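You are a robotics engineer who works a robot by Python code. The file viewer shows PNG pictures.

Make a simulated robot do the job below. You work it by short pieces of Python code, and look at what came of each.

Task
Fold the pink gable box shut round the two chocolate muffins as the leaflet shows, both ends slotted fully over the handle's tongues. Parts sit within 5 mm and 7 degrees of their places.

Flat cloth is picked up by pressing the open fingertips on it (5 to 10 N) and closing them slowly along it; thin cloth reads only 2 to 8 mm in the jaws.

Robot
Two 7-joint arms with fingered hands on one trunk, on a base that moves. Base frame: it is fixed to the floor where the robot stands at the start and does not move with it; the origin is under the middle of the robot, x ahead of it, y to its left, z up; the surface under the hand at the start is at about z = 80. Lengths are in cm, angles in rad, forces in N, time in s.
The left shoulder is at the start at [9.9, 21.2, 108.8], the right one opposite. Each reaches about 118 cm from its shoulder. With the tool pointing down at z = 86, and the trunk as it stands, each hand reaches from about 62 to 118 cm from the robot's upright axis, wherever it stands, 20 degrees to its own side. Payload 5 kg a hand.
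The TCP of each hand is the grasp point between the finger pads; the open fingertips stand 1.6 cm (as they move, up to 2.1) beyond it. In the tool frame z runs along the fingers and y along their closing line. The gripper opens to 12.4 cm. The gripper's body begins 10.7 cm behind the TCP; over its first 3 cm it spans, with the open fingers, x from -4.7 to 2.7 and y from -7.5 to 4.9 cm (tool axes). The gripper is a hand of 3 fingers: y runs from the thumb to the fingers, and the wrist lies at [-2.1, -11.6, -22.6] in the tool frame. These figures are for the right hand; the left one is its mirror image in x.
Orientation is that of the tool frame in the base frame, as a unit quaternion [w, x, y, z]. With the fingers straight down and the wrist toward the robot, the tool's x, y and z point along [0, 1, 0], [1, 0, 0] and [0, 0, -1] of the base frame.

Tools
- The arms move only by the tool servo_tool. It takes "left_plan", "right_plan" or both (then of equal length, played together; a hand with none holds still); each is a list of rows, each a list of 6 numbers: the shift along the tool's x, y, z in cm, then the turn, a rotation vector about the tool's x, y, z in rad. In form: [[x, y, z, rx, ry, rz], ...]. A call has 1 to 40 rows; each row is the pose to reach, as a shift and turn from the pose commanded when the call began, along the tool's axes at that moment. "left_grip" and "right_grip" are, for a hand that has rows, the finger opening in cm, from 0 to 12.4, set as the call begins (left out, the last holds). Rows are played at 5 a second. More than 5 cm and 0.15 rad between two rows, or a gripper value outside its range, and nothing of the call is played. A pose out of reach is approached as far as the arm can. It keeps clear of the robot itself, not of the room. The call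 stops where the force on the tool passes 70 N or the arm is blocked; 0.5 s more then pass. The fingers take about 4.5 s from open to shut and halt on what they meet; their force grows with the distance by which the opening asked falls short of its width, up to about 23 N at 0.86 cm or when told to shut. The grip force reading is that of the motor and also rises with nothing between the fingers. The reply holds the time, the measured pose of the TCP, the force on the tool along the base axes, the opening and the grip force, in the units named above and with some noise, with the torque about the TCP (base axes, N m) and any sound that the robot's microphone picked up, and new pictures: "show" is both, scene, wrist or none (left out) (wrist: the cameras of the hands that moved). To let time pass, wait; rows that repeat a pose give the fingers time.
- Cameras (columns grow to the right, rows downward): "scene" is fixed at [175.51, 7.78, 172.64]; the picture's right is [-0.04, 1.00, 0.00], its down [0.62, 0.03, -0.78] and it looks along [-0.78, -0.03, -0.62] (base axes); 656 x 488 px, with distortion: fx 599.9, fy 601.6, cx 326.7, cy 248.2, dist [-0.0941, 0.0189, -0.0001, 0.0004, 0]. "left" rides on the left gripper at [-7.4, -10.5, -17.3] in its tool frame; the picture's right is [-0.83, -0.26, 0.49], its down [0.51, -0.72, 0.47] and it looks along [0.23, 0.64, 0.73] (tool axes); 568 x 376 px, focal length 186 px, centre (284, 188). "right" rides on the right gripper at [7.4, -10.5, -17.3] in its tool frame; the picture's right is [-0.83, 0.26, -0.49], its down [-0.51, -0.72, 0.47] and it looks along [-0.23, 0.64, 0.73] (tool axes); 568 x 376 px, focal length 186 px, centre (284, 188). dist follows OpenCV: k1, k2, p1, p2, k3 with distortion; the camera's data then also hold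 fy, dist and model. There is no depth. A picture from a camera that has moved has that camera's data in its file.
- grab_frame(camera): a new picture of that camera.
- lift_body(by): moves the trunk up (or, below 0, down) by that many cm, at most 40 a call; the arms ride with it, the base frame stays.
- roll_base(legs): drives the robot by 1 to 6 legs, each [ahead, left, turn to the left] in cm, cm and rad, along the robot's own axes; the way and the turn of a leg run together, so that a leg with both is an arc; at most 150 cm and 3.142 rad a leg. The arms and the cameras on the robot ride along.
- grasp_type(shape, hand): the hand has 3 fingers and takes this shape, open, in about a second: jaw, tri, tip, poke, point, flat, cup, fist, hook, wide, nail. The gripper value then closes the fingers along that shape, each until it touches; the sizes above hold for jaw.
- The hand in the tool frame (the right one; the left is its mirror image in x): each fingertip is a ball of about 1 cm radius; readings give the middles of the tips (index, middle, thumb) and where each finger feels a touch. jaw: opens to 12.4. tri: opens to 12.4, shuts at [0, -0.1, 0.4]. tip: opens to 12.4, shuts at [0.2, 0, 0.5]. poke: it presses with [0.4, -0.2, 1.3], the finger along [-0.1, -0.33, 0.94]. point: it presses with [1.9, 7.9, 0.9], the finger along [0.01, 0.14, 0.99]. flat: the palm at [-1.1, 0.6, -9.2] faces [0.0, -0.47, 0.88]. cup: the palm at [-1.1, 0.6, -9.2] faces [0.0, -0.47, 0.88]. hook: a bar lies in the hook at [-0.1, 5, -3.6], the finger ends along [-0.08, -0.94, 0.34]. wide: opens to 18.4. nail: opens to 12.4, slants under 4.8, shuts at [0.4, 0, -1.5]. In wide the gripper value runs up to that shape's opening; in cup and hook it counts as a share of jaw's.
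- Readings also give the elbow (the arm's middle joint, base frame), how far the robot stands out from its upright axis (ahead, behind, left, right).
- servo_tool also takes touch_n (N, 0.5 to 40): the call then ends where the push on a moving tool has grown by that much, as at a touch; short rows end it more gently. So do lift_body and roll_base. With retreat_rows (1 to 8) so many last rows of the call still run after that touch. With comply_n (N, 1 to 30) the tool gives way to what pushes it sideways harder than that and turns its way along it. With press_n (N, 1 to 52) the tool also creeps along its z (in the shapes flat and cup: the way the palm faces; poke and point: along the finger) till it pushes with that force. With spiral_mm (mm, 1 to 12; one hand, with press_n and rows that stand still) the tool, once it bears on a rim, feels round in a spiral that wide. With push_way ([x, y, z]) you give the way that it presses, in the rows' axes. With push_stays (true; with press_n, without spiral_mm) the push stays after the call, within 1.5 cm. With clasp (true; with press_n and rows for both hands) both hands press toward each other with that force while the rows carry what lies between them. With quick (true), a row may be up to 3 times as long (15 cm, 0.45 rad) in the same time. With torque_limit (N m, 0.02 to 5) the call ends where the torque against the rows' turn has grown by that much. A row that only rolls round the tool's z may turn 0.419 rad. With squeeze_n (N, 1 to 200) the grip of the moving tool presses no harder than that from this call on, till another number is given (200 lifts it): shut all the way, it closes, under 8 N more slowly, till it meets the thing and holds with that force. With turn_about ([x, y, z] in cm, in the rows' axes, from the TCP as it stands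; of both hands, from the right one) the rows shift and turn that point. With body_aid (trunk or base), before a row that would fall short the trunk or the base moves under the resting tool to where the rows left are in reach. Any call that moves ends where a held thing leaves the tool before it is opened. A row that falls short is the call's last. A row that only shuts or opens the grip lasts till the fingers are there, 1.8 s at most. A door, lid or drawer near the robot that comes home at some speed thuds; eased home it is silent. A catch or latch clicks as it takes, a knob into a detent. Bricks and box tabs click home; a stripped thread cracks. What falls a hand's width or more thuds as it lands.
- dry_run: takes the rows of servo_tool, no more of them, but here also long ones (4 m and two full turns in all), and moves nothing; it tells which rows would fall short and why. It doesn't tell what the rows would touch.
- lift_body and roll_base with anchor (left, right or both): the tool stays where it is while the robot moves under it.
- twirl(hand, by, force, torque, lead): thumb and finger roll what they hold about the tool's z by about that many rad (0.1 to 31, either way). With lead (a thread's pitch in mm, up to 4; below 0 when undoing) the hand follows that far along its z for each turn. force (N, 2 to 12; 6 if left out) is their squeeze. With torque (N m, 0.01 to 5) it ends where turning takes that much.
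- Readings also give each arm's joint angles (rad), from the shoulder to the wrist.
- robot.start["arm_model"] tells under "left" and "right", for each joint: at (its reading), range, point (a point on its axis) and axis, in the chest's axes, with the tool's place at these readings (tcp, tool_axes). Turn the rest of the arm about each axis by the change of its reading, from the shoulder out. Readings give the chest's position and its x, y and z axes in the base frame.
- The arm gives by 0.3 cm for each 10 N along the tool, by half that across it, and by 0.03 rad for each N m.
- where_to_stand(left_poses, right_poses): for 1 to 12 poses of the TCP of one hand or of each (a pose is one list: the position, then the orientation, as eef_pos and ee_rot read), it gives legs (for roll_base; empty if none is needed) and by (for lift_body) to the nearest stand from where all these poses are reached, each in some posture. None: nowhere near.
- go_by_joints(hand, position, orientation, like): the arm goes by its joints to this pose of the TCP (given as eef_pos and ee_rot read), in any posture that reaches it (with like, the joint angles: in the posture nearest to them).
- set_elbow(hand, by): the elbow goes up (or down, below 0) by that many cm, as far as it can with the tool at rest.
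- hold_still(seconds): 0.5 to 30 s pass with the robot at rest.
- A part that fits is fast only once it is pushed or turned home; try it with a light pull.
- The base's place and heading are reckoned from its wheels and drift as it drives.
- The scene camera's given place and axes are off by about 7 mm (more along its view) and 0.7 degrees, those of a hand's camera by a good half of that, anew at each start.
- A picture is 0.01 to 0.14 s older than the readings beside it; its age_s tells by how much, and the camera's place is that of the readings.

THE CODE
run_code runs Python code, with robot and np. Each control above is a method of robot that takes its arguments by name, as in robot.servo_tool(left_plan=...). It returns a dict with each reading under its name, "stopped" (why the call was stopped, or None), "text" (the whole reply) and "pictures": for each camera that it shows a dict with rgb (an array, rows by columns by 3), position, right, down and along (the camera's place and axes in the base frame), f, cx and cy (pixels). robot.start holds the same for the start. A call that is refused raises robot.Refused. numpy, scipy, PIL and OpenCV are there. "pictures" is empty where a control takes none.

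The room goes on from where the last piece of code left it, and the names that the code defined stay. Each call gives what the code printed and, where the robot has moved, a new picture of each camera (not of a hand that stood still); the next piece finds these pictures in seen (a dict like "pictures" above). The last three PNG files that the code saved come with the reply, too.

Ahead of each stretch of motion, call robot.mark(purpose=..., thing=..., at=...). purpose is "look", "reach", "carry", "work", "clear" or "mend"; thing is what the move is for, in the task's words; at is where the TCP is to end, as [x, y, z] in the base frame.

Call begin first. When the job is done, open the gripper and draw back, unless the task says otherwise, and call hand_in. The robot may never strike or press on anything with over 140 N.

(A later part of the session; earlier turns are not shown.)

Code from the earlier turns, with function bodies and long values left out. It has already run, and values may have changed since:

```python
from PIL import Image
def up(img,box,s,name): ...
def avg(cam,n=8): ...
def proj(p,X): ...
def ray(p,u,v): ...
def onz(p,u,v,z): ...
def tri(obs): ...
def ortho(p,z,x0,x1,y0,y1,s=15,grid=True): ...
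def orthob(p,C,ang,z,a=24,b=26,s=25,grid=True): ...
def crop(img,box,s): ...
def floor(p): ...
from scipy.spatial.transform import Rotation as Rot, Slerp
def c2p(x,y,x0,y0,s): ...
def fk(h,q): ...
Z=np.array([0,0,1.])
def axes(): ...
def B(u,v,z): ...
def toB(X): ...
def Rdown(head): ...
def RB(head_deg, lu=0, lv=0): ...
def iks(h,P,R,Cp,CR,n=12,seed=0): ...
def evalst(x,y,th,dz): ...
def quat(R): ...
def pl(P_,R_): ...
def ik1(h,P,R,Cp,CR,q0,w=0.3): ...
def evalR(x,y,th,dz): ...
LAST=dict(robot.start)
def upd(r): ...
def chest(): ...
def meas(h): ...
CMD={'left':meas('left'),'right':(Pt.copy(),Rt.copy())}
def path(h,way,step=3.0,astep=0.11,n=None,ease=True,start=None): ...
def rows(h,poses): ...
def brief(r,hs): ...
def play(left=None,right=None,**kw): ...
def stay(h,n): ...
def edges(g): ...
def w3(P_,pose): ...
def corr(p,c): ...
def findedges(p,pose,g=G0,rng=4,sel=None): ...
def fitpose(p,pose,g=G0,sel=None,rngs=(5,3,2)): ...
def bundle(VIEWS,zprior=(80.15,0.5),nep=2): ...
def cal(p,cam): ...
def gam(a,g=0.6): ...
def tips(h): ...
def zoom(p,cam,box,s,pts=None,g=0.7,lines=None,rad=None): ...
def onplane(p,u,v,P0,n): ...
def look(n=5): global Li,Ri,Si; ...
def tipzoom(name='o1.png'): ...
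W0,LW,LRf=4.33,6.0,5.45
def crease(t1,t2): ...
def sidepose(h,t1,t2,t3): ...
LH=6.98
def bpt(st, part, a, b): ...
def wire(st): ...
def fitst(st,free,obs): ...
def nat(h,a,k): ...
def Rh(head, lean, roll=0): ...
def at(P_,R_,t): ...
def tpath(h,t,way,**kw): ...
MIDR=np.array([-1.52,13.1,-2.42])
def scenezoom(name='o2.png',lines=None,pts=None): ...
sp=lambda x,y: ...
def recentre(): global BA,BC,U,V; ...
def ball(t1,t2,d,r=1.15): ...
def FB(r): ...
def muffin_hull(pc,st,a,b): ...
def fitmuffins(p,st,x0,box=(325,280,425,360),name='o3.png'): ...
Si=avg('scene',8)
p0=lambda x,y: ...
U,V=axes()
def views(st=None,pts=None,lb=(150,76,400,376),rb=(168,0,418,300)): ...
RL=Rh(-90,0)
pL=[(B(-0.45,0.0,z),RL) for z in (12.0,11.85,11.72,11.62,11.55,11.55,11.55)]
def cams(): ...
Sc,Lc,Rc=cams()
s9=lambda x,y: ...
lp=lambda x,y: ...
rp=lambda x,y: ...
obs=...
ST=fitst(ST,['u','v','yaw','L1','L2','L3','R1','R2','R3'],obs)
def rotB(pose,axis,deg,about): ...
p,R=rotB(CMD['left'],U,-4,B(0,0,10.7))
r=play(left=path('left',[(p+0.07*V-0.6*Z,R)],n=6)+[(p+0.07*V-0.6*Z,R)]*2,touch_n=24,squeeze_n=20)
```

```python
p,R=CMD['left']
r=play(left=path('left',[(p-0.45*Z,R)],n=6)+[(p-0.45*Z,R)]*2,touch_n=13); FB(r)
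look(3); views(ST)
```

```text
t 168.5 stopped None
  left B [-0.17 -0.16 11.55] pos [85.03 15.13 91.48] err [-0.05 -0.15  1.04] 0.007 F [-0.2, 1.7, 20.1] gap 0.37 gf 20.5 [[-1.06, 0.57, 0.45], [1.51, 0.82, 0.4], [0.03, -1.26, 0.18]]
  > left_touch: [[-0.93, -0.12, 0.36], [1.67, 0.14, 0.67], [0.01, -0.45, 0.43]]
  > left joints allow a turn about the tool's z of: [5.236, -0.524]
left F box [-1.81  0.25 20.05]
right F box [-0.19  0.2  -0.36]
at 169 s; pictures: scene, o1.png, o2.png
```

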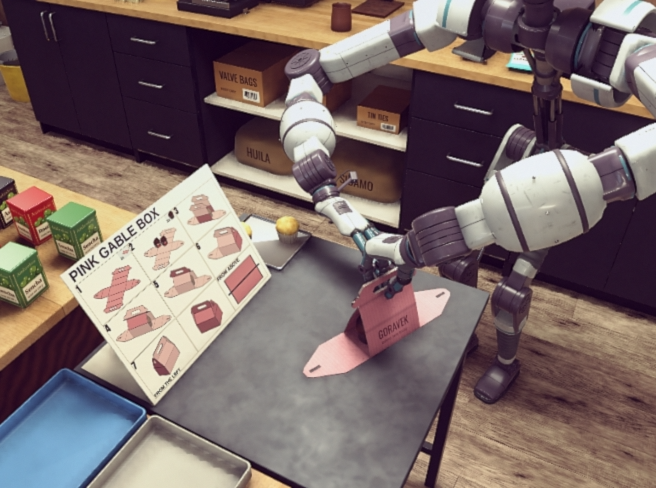

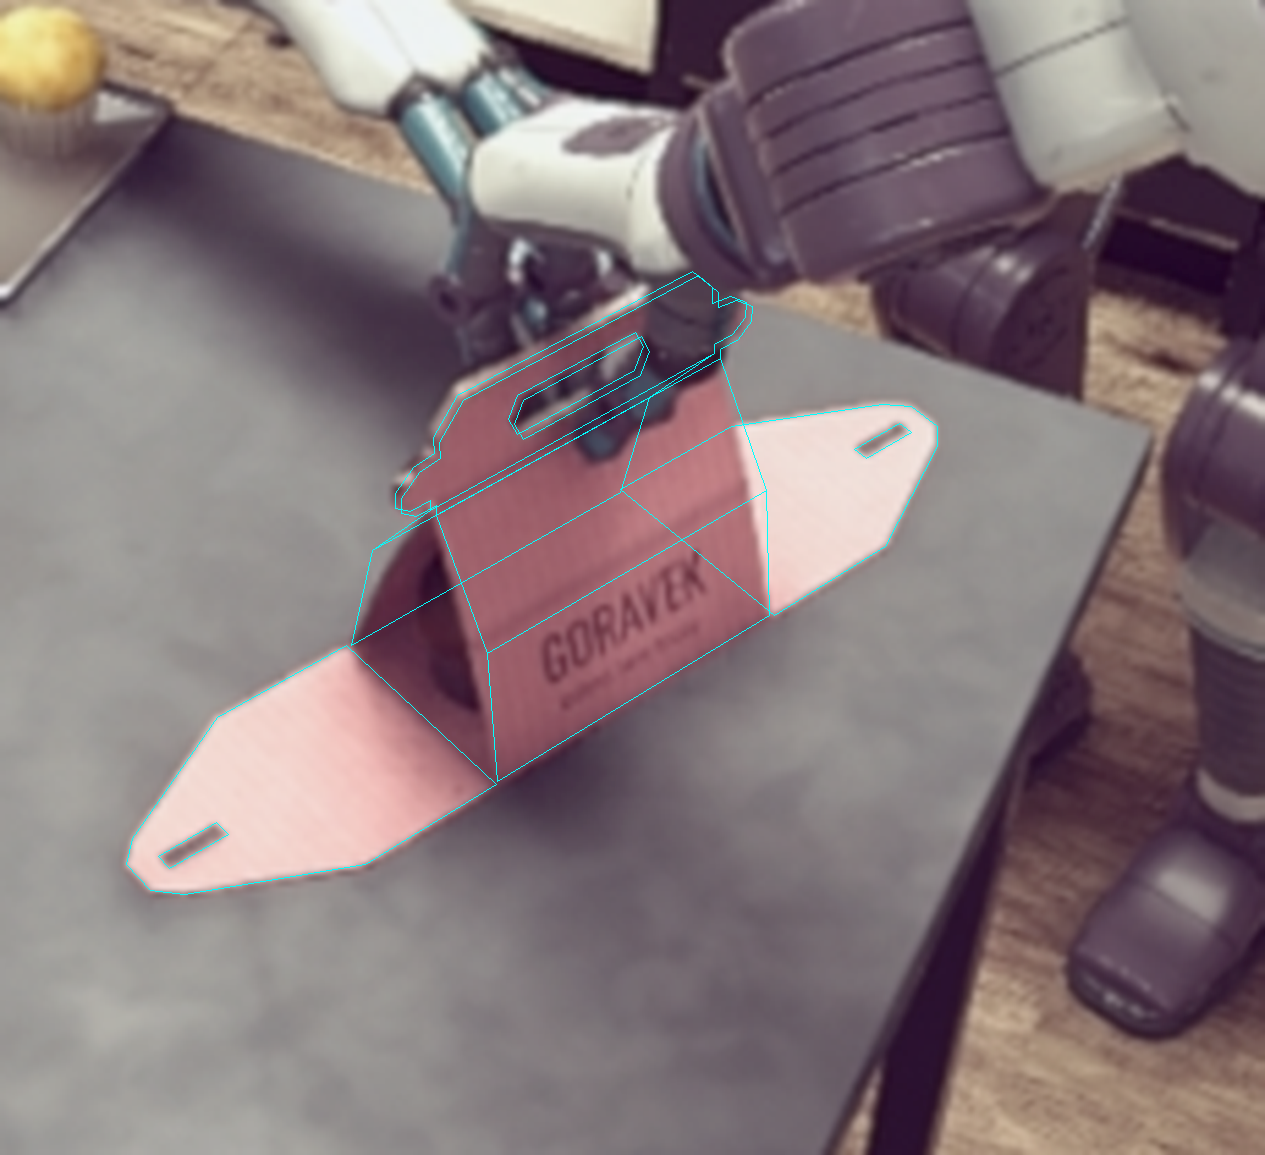

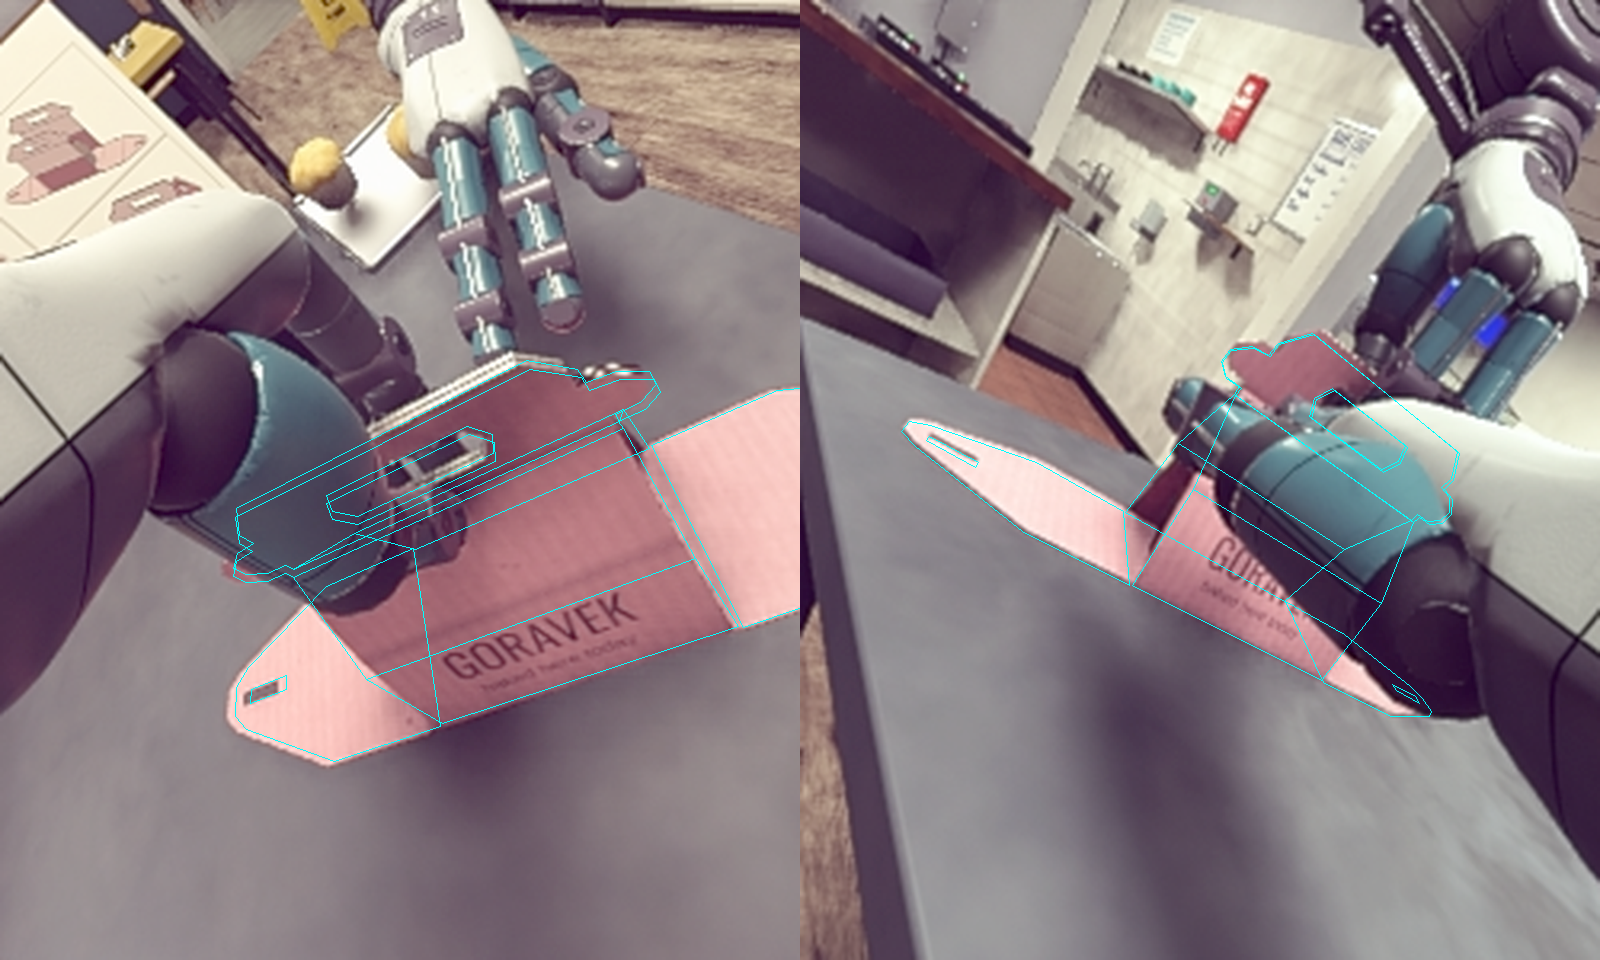

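```python
p,R=CMD['left']
Rr=Rh(28,20)
robot.mark(purpose='reach',thing='roof creases of the pink gable box',at=at(B(-6.3,0.2,6.7),Rr,MIDR)[0].tolist())
print(np.round(toB(tips('right')),2))
pR=tpath('right',MIDR,[(B(-7.5,-6,8.6),Rh(62,22)),(B(-10,-3.5,7.5),Rh(42,20)),(B(-9.2,-1.1,7.3),Rr)],step=1.6,astep=0.09)
pL=path('left',[(p+0.55*Z,R)],n=3); pL+=pL[-1:]*(len(pR)-3)
print(len(pR),robot.dry_run(right_plan=rows('right',pR))['text'])
r=play(left=pL,right=pR); FB(r)
print(np.round(toB(tips('right')),2),LAST['right_joint angles'])
look(3); ST.update(L1=110,L2=114.4,L3=97,R1=108.7,R2=114.4,R3=83); views(ST,lb=(250,50,500,350),rb=(218,0,468,300))
```

```text
[[ -7.02  -6.11   9.94]
 [ -3.56  -5.34   9.8 ]
 [-11.34 -11.01  10.55]]
12 every row is in reach
right fingertips at the last pose, as now bent (base frame): [[78.3, 25.1, 87.4], [78.4, 21.7, 87.3], [74.4, 30.4, 88.3]]
t 172.0 stopped None
  left B [-0.04 -0.16 11.43] pos [85.12 15.03 91.36] err [ 0.04 -0.25  0.37] 0.006 F [-0.8, 0.5, 10.6] gap 0.33 gf 19.8 [[-1.06, 0.57, 0.45], [1.51, 0.82, 0.4], [0.03, -1.26, 0.18]]
  right B [-20.18  -5.24   0.6 ] pos [68.33 27.26 80.53] err [-0.15  0.04  0.05] 0.007 F [0.6, -0.8, -0.4] gap 11.92 gf 0.0 [[1.7, 11.88, -3.07], [-1.56, 13.1, -2.39], [5.04, 6.96, -5.85]]
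  > left_touch: [[-0.89, -0.07, 0.24], [1.58, 0.19, 0.48], [-0.01, -0.44, 0.38]]
  > left joints allow a turn about the tool's z of: [5.236, -0.524]
  > right joints allow a turn about the tool's z of: [1.92, -5.411]
left F box [-0.9 -0.3 10.6]
right F box [ 1.   -0.05 -0.4 ]
[[-12.1    1.03   7.59]
 [ -9.34  -1.19   7.37]
 [-18.59   1.32   8.5 ]] [0.564, 0.412, -0.908, 2.285, -0.239, -1.213, 0.689]
at 172 s; pictures: scene, right, o1.png, o2.png
```

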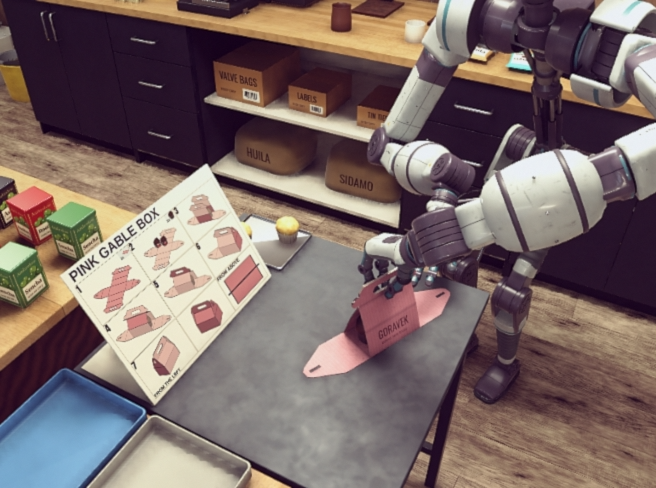

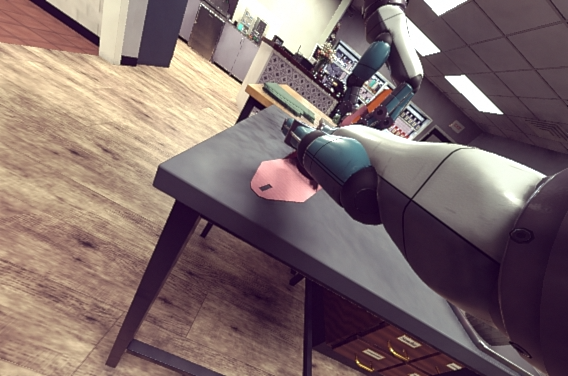

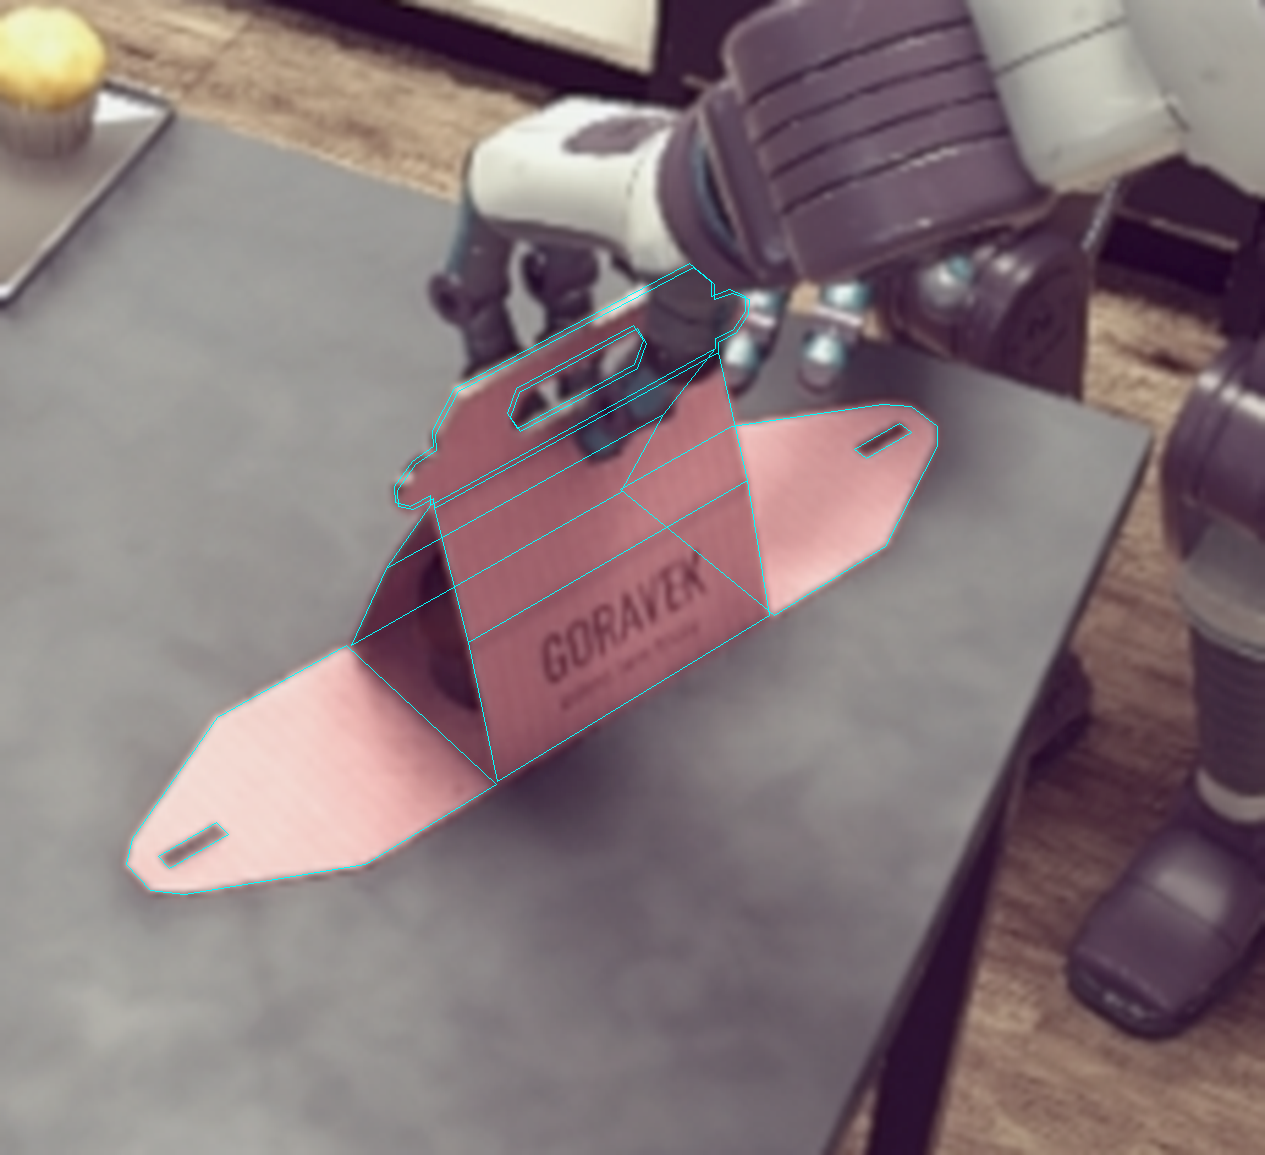

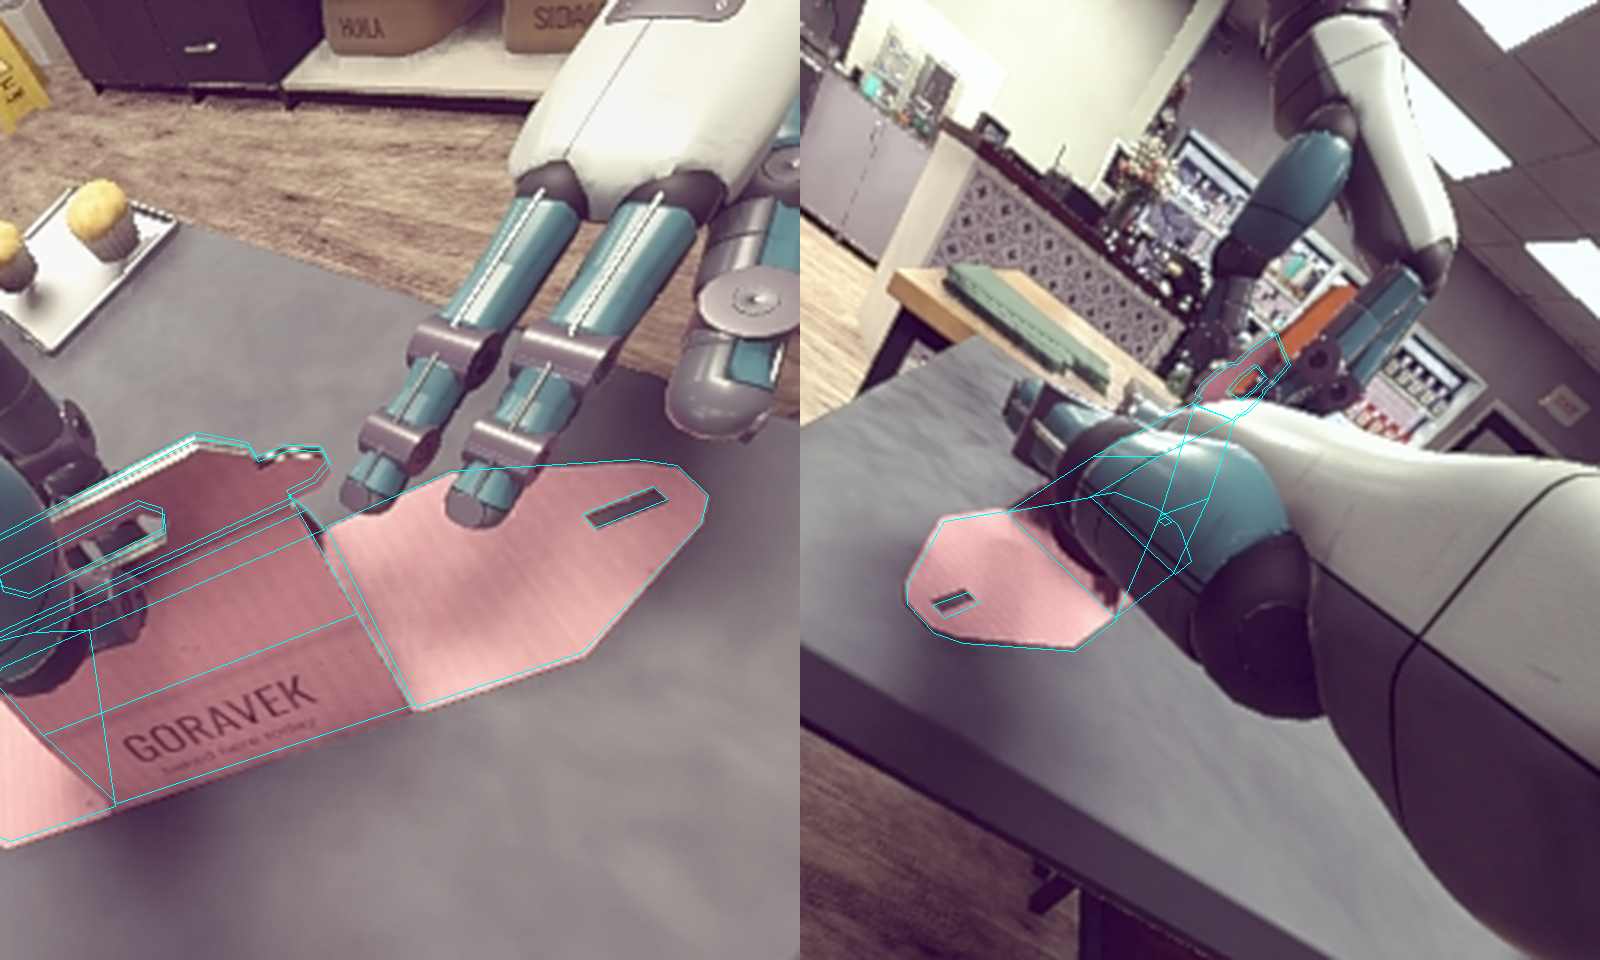

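```python
look(2)
views(ST)
print(ST)
print(toB(CMD['left'][0]), toB(CMD['right'][0]))
print(brief(LAST) if isinstance(LAST,dict) and 'text' in LAST else type(LAST))
import inspect
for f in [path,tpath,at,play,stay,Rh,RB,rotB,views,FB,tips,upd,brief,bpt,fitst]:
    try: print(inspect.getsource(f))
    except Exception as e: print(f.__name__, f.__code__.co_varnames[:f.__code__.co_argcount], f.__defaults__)
```

```text
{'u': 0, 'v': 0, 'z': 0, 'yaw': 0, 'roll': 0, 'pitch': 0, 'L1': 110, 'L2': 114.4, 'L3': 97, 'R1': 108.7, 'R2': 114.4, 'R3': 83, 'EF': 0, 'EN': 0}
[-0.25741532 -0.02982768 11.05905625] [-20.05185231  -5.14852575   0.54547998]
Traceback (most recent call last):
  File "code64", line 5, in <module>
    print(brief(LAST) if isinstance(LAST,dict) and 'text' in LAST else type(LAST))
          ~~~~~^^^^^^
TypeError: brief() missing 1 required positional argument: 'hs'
at 172 s; pictures: o1.png, o2.png
```

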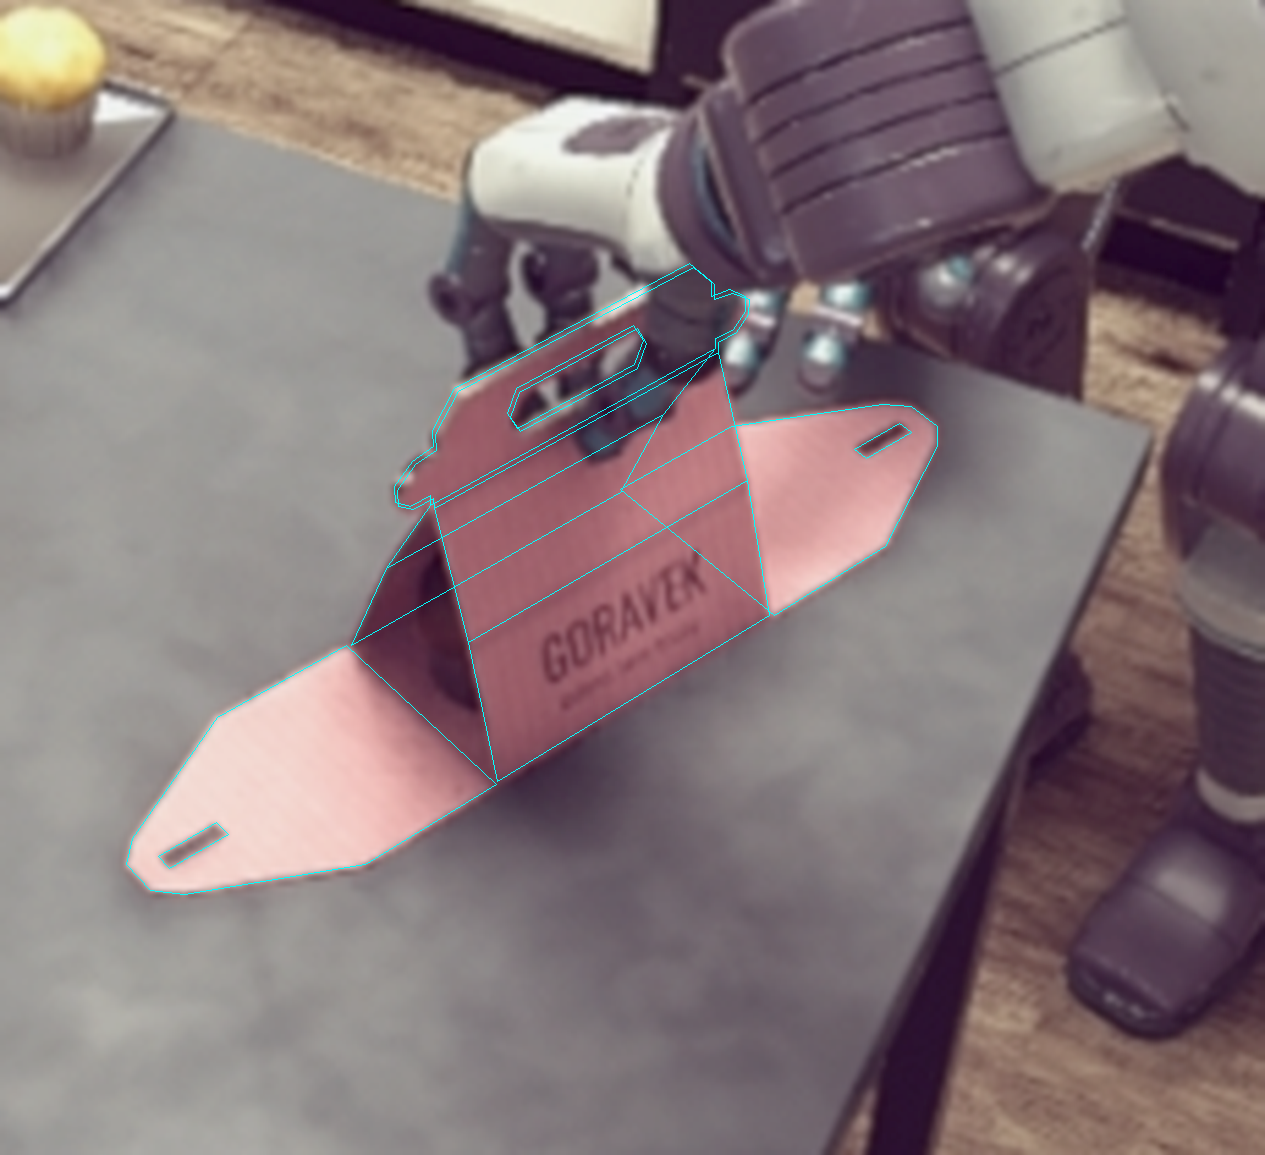

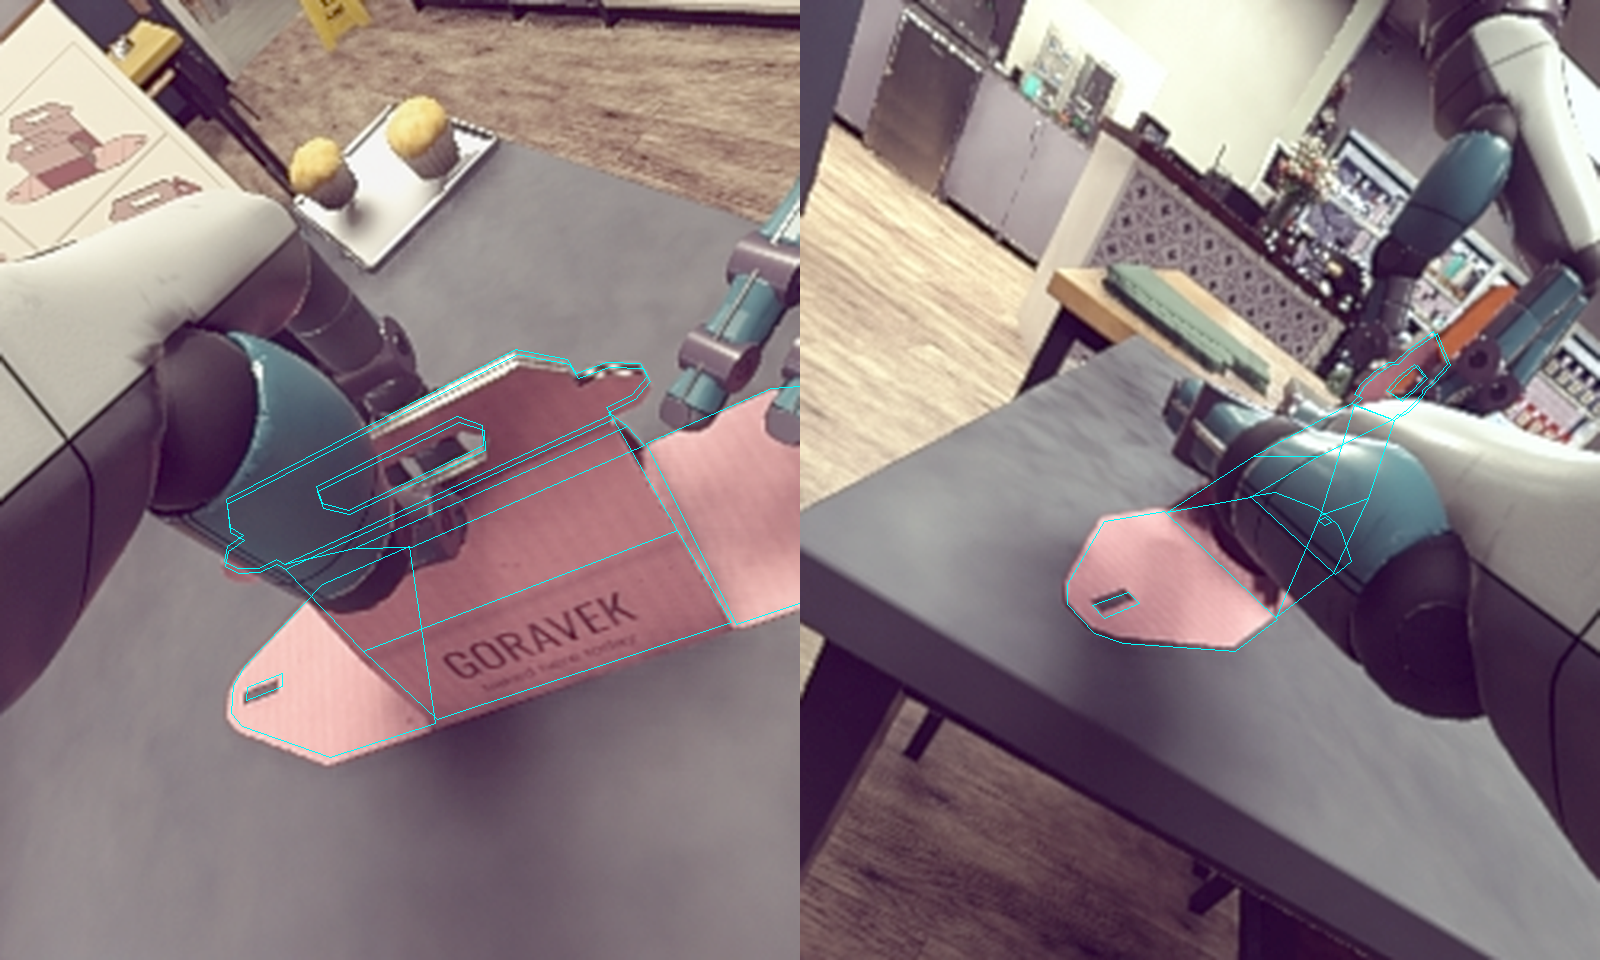

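```python
import inspect
print(LAST['text'])
print(tips('right')); print(tips('left'))
```

```text
time: 172.0
left_eef_pos: [85.12, 15.03, 91.36]
left_ee_rot: [0.03, 0.921, -0.389, -0.015]
left_wrist_force: [-0.8, 0.5, 10.6]
left_moment: [0.0, -0.01, -0.05]
left_finger_gap: 0.33
left_gripper_force: 19.8
left_shape: jaw
left_fingertips: [[-1.06, 0.57, 0.45], [1.51, 0.82, 0.4], [0.03, -1.26, 0.18]]
left_touch: [[-0.89, -0.07, 0.24], [1.58, 0.19, 0.48], [-0.01, -0.44, 0.38]]
left_joint angles: [2.224, 0.693, -2.189, 1.599, -0.606, 0.724, 1.834]
left_elbow: [93.01, 62.12, 132.7]
right_eef_pos: [68.33, 27.26, 80.53]
right_ee_rot: [0.145, 0.816, 0.551, 0.099]
right_wrist_force: [0.6, -0.8, -0.4]
right_moment: [0.0, -0.01, 0.01]
right_finger_gap: 11.92
right_gripper_force: 0.0
right_shape: flat
right_fingertips: [[1.7, 11.88, -3.07], [-1.56, 13.1, -2.39], [5.04, 6.96, -5.85]]
right_joint angles: [0.564, 0.412, -0.908, 2.285, -0.239, -1.213, 0.689]
right_elbow: [10.37, 19.94, 82.19]
left joints allow a turn about the tool's z of: [5.236, -0.524]
right joints allow a turn about the tool's z of: [1.92, -5.411]
trunk travel left (down, up): [-45.7, 10.7]
robot x, y, heading: [25.88, 57.01, -0.762]
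stands out: [80.9, 26.0, 59.1, 46.6]
chest position: [29.47, 53.84, 127.34]
chest axes: [[0.6565, -0.6259, -0.421], [0.6901, 0.7237, 0.0002], [0.3045, -0.2906, 0.9071]]
[[78.31732019 25.05942982 87.52000904]
 [78.3803211  21.52035408 87.29780692]
 [74.38950814 30.23892958 88.4340521 ]]
[[83.95050258 15.37377296 90.95367999]
 [85.56585099 13.35945938 91.00927085]
 [86.03283002 15.87731725 91.09600221]]
at 172 s; pictures: none, as the robot has not moved
```

```python
Rr=Rh(28,20)
way=[(B(-6.4,0.2,6.5),Rr),(B(-6.3,1.0,6.1),Rr),(B(-6.3,2.35,5.9),Rr)]
pl=tpath('right',MIDR,way,step=0.6)
print(len(pl)); print(robot.dry_run(right_plan=rows('right',pl))['text'])
robot.mark(purpose='work',thing='left roof crease of the pink gable box',at=[float(a) for a in pl[-1][0]])
r=play(right=pl,touch_n=7); FB(r)
print([np.round(toB(t),2) for t in tips('right')])
look(3); views(ST)
```

```text
11
every row is in reach
right fingertips at the last pose, as now bent (base frame): [[82.8, 25.0, 86.0], [82.9, 21.7, 85.9], [78.9, 30.4, 86.9]]
t 174.9 stopped None
  right B [-17.2   -1.82  -0.89] pos [72.87 27.16 79.04] err [-0.12 -0.04 -0.04] 0.014 F [-2.0, -2.3, -1.0] gap 11.92 gf 0.1 [[1.7, 11.88, -3.07], [-1.58, 12.95, -2.3], [5.04, 6.96, -5.85]]
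  > left_touch: [[-0.9, -0.03, 0.29], [1.57, 0.08, 0.31], [-0.01, -0.38, 0.46]]
  > right_touch: [-, [-1.23, 13.56, -3.06], -]
  > right joints allow a turn about the tool's z of: [1.92, -5.411]
left F box [-0.85  1.48  9.  ]
right F box [ 0.49 -3.01 -1.  ]
[array([-9.02,  4.29,  6.13]), array([-6.38,  1.96,  5.76]), array([-15.51,   4.67,   7.06])]
at 175 s; pictures: scene, right, o1.png, o2.png
```

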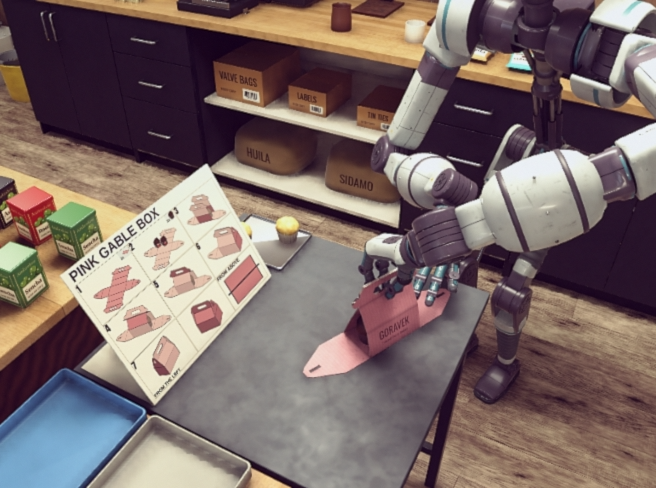

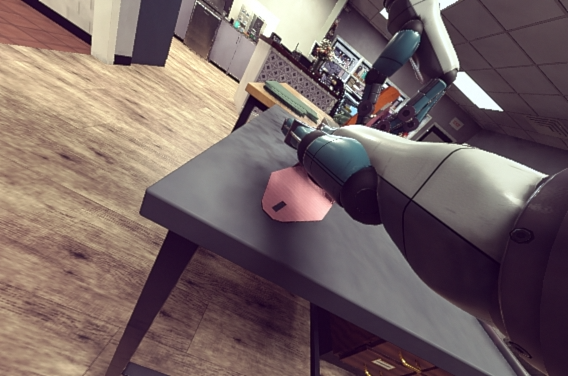

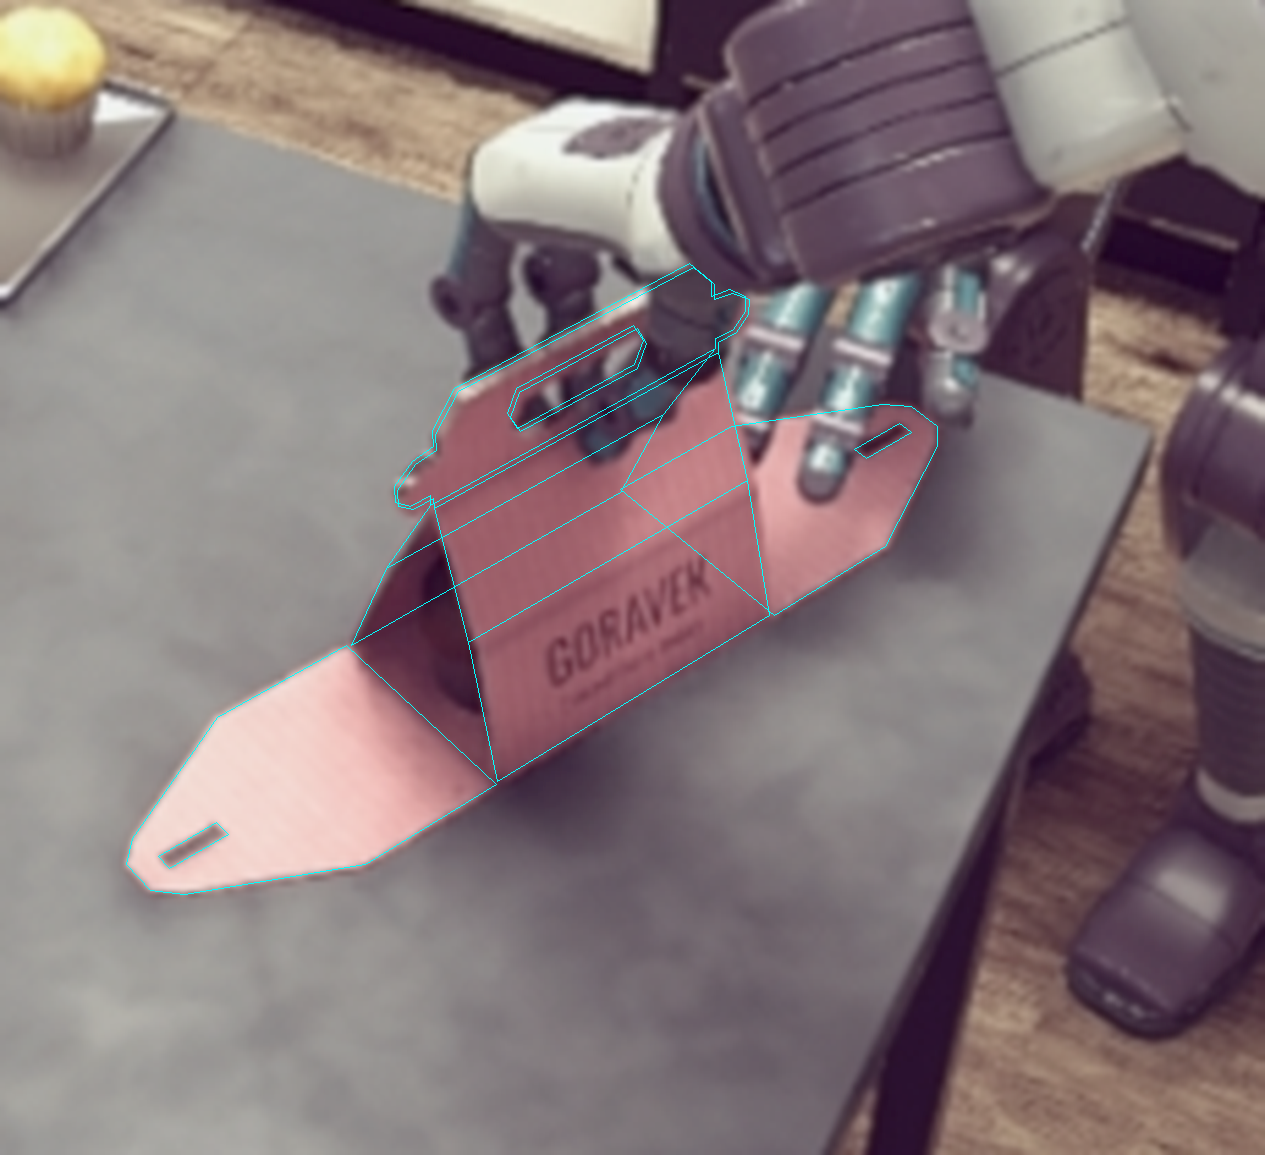

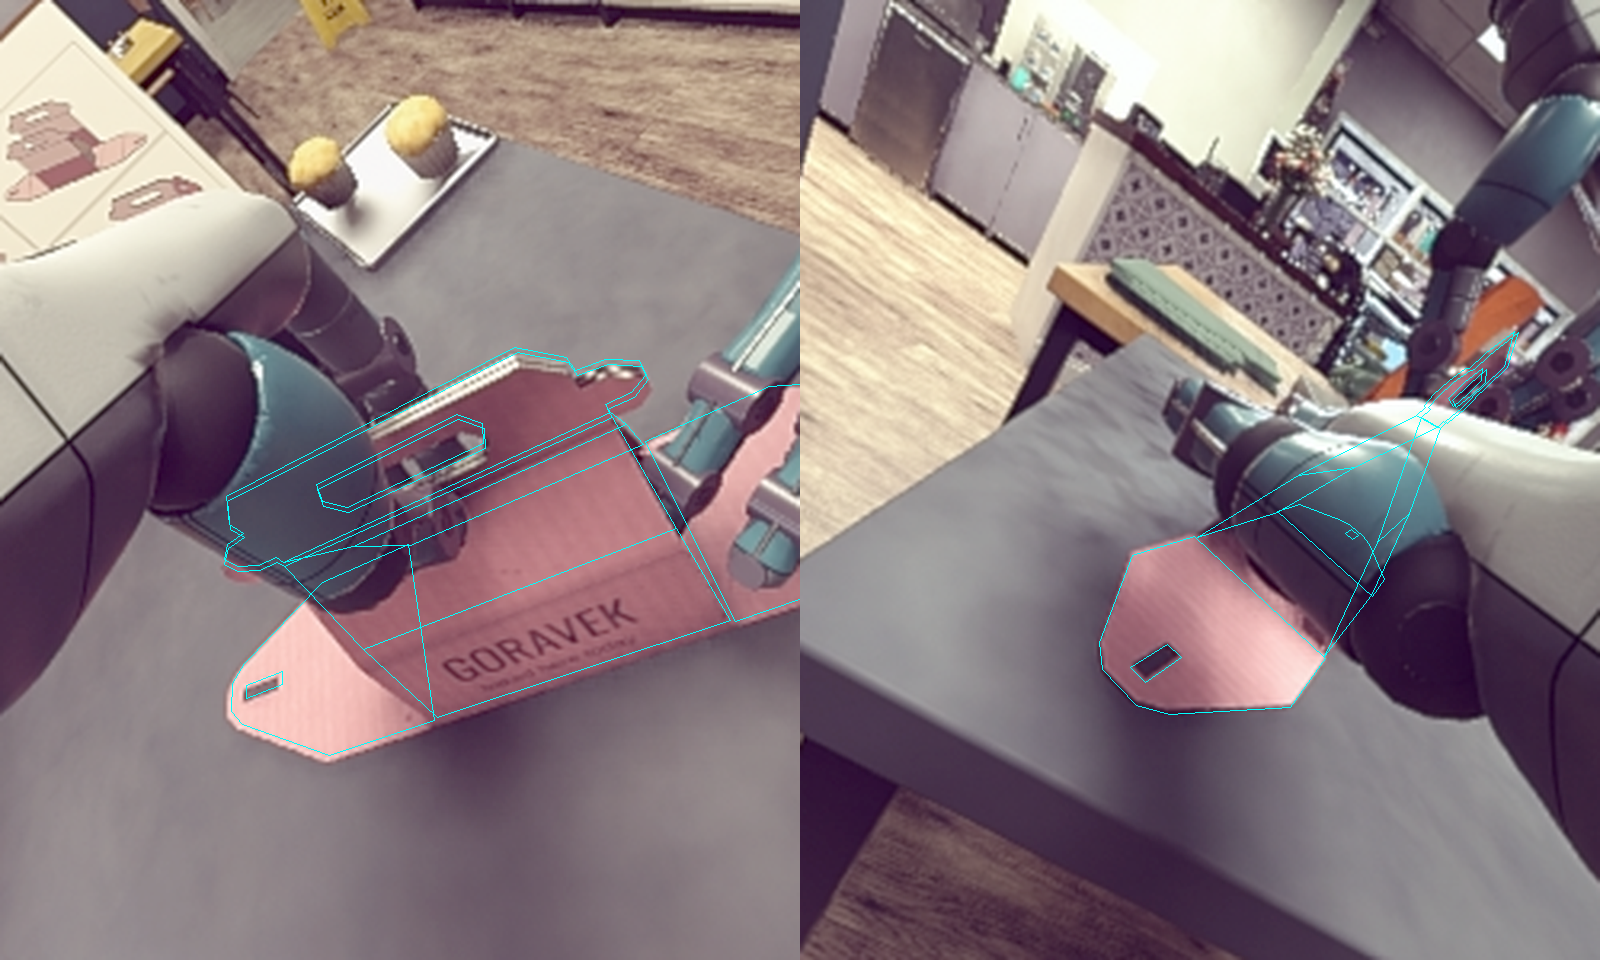

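```python
Rr2=Rh(22,20)
way=[(B(-6.35,0.0,6.3),Rh(26,20)),(B(-6.2,-2.3,5.9),Rr2)]
pl=tpath('right',MIDR,way,step=0.6)
print(len(pl)); print(robot.dry_run(right_plan=rows('right',pl))['text'])
robot.mark(purpose='work',thing='right roof crease of the pink gable box',at=[float(a) for a in pl[-1][0]])
r=play(right=pl,touch_n=9); FB(r)
print([np.round(toB(t),2) for t in tips('right')], toB(meas('left')[0]))
look(3); views(ST)
```

```text
10
every row is in reach
right fingertips at the last pose, as now bent (base frame): [[79.7, 22.0, 86.0], [79.2, 18.5, 85.7], [76.3, 27.7, 86.9]]
t 177.4 stopped None
  right B [-17.58  -5.    -0.79] pos [70.17 25.42 79.14] err [0.04 0.25 0.06] 0.022 F [1.4, 4.4, -0.8] gap 11.92 gf 0.1 [[1.7, 11.88, -3.07], [-1.44, 13.23, -2.42], [5.04, 6.96, -5.85]]
  > left_touch: [[-1.12, 0.01, 0.42], [1.82, 0.2, 0.52], [0.02, -0.44, 0.38]]
  > right_touch: [-, [-2.23, 12.98, -3.12], -]
  > right joints allow a turn about the tool's z of: [1.92, -5.411]
left F box [ 2.42 -3.97  8.7 ]
right F box [-2.49  3.89 -0.8 ]
[array([-8.97,  0.6 ,  6.13]), array([-6.37, -1.71,  6.02]), array([-15.41,   1.5 ,   7.02])] [ 0.01221063 -0.22178484 11.43      ]
at 178 s; pictures: scene, right, o1.png, o2.png
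```

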